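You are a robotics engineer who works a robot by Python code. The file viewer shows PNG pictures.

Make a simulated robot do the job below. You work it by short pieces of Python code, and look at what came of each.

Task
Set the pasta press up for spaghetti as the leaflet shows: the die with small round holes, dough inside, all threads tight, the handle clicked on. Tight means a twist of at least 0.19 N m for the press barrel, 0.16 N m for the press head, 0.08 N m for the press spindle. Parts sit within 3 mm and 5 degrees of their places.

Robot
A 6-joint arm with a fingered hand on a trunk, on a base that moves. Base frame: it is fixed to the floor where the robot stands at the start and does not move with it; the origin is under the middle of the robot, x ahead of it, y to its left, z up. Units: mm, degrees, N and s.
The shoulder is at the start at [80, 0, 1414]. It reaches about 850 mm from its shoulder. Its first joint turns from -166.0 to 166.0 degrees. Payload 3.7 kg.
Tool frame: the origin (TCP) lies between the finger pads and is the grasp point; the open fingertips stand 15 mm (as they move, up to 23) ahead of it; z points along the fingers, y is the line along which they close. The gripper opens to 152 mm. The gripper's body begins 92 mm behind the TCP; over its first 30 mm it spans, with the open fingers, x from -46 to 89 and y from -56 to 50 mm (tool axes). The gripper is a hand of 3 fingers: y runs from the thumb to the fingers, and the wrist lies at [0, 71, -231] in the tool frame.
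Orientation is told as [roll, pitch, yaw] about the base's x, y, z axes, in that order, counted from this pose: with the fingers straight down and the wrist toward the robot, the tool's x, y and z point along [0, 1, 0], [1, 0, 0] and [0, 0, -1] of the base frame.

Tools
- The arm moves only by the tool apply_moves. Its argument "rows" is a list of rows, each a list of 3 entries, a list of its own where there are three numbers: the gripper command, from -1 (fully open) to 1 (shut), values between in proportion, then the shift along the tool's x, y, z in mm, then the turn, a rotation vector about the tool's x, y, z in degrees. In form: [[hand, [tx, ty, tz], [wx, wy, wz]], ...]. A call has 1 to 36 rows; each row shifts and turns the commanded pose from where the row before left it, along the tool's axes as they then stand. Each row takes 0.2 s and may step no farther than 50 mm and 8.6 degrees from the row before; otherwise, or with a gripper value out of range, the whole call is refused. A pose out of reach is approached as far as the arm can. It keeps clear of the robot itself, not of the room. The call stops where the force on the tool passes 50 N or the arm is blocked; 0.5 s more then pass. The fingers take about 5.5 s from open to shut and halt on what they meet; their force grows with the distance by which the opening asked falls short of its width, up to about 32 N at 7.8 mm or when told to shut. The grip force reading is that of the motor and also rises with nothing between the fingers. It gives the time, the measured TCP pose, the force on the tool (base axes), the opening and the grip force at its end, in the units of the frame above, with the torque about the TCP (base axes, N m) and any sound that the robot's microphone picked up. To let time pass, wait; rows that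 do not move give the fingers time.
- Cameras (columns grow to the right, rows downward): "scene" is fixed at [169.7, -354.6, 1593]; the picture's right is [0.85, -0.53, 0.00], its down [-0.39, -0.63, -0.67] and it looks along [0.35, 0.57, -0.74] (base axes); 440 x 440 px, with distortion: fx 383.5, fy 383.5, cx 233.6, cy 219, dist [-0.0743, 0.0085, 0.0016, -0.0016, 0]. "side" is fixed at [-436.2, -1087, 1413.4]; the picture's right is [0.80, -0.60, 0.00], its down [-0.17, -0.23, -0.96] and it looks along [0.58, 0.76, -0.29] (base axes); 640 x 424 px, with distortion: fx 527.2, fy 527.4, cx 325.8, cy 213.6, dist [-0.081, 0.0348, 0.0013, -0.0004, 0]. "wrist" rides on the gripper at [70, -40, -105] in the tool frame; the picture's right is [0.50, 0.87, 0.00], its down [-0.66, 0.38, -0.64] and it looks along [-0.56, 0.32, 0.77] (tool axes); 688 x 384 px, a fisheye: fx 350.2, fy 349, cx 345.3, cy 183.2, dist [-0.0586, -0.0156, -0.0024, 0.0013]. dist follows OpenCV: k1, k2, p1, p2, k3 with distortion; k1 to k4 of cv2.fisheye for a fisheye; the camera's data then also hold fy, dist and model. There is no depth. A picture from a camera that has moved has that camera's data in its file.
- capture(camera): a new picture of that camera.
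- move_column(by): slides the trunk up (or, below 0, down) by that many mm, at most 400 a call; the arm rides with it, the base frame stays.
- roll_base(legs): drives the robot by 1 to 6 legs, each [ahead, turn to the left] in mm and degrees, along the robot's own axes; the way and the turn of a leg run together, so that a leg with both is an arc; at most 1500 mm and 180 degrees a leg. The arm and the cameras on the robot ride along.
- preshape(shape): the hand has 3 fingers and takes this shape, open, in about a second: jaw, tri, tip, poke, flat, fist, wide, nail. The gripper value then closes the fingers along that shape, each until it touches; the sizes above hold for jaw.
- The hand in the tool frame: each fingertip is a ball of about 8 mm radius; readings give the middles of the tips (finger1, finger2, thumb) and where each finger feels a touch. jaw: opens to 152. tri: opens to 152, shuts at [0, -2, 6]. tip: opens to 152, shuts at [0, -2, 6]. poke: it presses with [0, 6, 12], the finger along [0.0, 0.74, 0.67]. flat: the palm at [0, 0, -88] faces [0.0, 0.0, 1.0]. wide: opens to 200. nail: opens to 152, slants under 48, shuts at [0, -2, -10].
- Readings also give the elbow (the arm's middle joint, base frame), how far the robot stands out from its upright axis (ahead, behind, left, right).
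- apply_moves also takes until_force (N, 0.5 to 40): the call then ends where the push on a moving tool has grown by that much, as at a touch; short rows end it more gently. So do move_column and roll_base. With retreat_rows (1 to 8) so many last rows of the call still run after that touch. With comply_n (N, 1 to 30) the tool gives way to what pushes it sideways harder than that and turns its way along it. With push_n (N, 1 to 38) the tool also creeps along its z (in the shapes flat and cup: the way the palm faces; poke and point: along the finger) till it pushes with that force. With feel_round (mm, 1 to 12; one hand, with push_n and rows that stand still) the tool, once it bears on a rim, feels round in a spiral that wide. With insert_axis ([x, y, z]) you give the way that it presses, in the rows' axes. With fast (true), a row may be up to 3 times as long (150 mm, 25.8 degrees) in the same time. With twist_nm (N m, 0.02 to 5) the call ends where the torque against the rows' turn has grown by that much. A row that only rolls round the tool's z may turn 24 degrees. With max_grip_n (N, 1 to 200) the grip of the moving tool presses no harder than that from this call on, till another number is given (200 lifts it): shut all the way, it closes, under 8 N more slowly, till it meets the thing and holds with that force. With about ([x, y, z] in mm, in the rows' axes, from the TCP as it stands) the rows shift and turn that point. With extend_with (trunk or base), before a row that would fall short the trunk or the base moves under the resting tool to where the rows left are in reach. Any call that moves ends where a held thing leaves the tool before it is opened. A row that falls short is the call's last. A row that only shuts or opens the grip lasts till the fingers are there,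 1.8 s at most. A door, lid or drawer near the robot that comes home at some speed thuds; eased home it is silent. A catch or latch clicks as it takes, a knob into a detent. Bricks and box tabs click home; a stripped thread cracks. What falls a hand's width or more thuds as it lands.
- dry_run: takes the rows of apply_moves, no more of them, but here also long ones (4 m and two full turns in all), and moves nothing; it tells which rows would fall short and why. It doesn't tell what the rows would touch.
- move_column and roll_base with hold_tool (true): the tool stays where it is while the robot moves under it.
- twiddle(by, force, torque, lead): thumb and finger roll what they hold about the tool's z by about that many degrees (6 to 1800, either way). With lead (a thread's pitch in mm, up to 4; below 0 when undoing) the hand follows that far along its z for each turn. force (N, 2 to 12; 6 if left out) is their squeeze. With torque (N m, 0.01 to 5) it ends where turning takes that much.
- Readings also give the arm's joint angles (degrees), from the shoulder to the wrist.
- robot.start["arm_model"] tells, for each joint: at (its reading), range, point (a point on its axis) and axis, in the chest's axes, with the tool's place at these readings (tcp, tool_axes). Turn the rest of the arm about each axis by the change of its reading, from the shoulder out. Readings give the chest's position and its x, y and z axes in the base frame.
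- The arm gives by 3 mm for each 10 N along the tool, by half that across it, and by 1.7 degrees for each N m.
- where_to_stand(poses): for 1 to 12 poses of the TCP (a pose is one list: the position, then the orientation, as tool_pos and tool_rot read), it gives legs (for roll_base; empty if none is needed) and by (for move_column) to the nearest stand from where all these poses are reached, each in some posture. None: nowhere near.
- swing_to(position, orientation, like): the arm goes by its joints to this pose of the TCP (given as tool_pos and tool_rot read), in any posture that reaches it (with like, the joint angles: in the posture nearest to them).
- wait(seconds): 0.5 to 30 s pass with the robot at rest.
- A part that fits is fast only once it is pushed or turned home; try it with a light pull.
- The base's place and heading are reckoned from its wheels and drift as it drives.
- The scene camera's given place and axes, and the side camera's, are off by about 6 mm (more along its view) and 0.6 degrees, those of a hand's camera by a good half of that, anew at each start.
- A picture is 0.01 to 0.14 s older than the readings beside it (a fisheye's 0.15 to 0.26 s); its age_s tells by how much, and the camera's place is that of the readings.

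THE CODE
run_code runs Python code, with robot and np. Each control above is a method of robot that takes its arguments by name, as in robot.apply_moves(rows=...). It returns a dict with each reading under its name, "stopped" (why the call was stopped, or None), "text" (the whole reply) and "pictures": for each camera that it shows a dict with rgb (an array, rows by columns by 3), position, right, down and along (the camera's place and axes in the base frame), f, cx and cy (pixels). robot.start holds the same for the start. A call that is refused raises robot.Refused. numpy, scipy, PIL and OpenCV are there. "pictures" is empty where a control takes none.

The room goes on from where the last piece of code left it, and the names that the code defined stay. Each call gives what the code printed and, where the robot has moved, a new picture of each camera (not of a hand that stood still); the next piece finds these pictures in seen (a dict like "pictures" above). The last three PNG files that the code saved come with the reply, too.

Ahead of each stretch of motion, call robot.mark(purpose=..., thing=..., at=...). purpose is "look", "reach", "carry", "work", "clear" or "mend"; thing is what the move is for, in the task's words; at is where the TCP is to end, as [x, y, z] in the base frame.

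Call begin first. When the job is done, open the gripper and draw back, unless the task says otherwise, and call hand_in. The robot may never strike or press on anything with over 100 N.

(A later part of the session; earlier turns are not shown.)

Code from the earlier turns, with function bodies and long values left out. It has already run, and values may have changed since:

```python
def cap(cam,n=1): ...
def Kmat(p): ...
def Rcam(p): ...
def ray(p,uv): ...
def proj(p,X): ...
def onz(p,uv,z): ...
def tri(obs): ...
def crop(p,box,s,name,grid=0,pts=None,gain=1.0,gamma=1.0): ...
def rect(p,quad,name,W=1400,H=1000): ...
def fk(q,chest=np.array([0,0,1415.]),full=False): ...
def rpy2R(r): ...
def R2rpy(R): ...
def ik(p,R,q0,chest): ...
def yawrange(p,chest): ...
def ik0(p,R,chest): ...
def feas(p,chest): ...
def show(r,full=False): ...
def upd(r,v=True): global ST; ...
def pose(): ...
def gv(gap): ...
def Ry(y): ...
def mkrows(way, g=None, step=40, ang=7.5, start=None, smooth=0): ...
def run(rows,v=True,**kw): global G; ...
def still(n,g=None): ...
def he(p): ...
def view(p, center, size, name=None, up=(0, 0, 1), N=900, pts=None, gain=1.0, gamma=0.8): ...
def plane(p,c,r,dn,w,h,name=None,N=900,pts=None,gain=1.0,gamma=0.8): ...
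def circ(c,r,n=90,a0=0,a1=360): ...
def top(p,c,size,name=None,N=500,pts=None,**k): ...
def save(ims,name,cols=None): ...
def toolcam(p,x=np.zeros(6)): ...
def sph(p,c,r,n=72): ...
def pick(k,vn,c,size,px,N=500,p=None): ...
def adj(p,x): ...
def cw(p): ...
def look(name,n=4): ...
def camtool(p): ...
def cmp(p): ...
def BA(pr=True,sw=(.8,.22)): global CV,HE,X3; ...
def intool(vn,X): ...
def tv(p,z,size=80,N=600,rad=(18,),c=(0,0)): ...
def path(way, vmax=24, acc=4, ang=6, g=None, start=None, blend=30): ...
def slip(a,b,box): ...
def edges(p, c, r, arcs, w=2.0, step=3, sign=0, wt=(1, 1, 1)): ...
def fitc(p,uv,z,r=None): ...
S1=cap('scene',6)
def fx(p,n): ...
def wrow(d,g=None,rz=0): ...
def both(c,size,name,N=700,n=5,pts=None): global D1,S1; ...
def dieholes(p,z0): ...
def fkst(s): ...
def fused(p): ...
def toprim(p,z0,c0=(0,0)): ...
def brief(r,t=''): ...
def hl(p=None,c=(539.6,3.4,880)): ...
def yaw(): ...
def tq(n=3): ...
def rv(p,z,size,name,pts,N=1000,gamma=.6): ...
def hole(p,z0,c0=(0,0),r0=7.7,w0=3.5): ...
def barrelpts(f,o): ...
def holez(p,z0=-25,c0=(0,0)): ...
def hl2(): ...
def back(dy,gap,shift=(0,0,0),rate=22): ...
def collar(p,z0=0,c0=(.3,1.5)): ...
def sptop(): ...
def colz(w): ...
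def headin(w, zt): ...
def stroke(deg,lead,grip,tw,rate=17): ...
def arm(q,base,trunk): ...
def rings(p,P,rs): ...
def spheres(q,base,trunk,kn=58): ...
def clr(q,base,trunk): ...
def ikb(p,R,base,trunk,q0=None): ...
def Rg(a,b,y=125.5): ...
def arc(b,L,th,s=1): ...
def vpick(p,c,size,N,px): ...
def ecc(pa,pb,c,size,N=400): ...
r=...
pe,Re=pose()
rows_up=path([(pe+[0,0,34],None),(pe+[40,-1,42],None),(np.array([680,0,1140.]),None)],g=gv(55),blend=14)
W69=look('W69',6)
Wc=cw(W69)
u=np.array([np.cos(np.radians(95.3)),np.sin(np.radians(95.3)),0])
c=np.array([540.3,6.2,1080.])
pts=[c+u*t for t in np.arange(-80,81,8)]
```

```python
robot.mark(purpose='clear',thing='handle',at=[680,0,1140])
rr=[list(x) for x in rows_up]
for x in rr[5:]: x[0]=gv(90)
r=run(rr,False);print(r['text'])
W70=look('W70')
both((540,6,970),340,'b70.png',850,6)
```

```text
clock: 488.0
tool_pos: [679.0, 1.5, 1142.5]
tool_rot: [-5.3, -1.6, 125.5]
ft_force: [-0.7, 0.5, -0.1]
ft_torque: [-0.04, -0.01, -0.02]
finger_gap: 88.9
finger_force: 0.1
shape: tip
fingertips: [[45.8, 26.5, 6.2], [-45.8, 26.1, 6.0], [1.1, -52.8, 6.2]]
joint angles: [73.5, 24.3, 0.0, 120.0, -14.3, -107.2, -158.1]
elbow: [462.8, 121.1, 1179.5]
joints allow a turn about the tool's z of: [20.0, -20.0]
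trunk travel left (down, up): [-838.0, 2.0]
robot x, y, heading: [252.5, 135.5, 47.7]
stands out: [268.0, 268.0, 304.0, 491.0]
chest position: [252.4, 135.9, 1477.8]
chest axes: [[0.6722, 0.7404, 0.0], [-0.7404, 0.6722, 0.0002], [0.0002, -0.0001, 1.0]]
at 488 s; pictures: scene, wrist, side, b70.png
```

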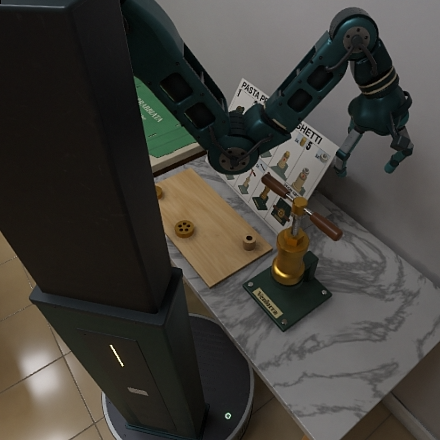

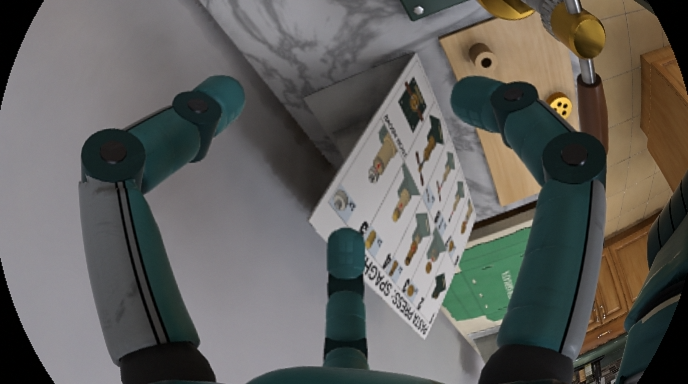

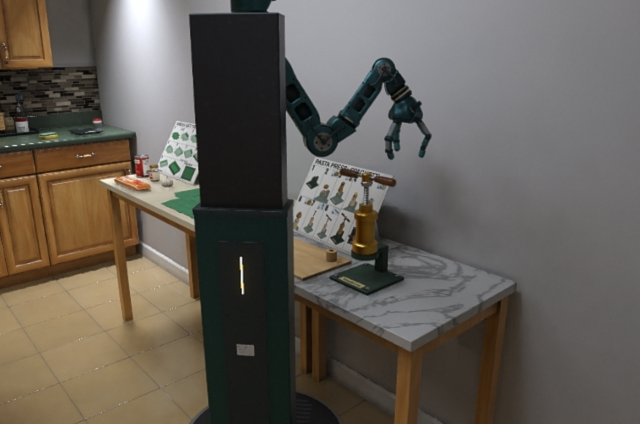

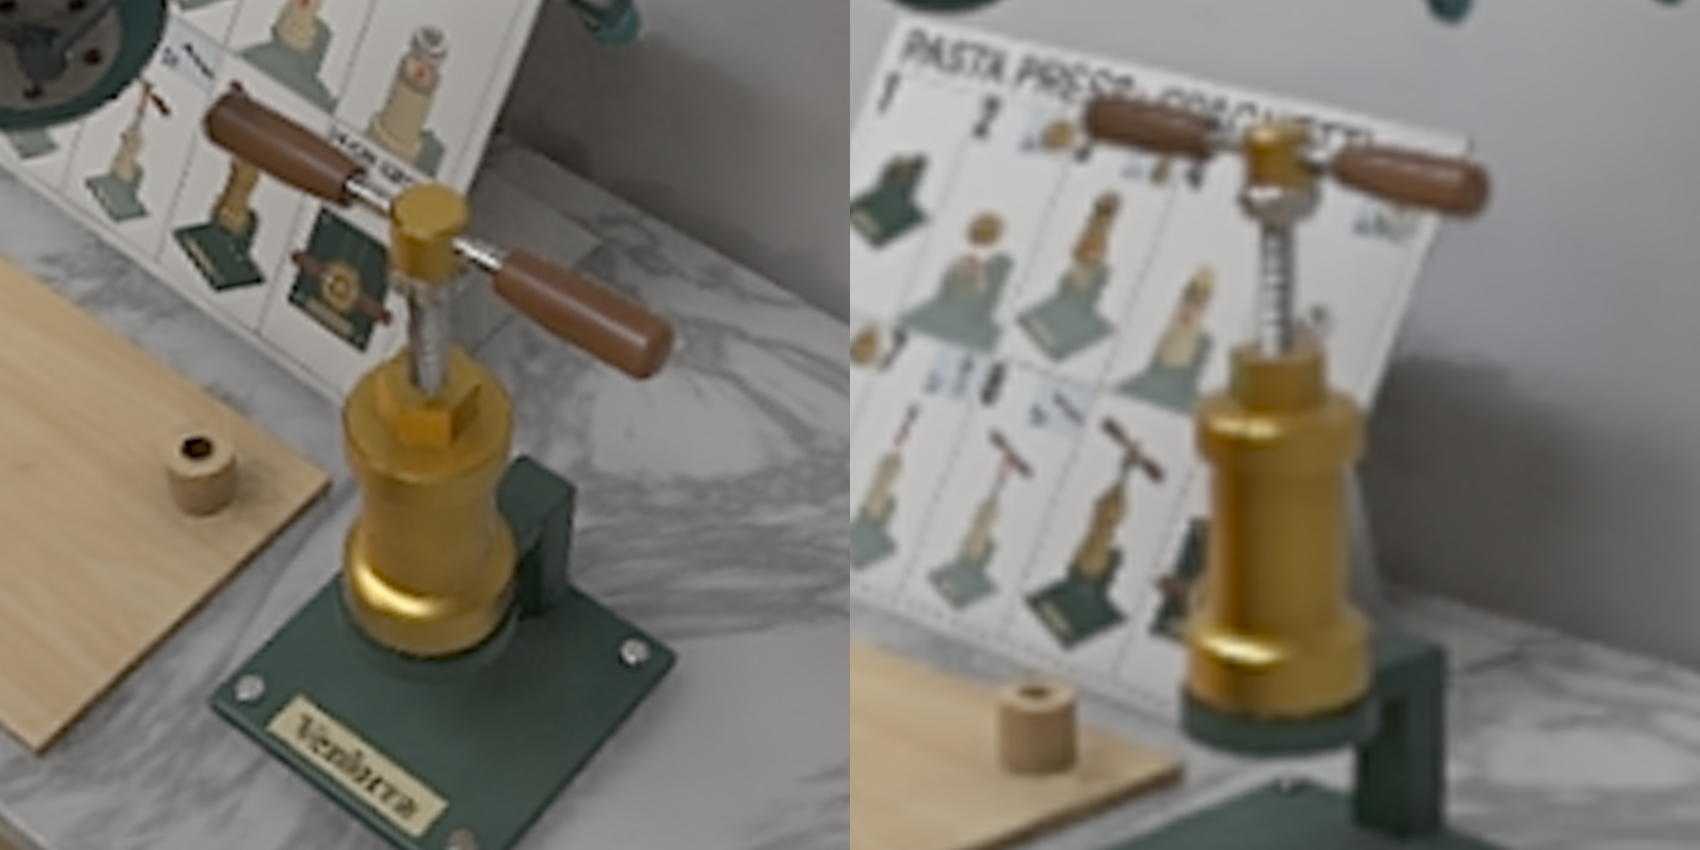

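Request:
hand_in()

```text
Handed in.
```

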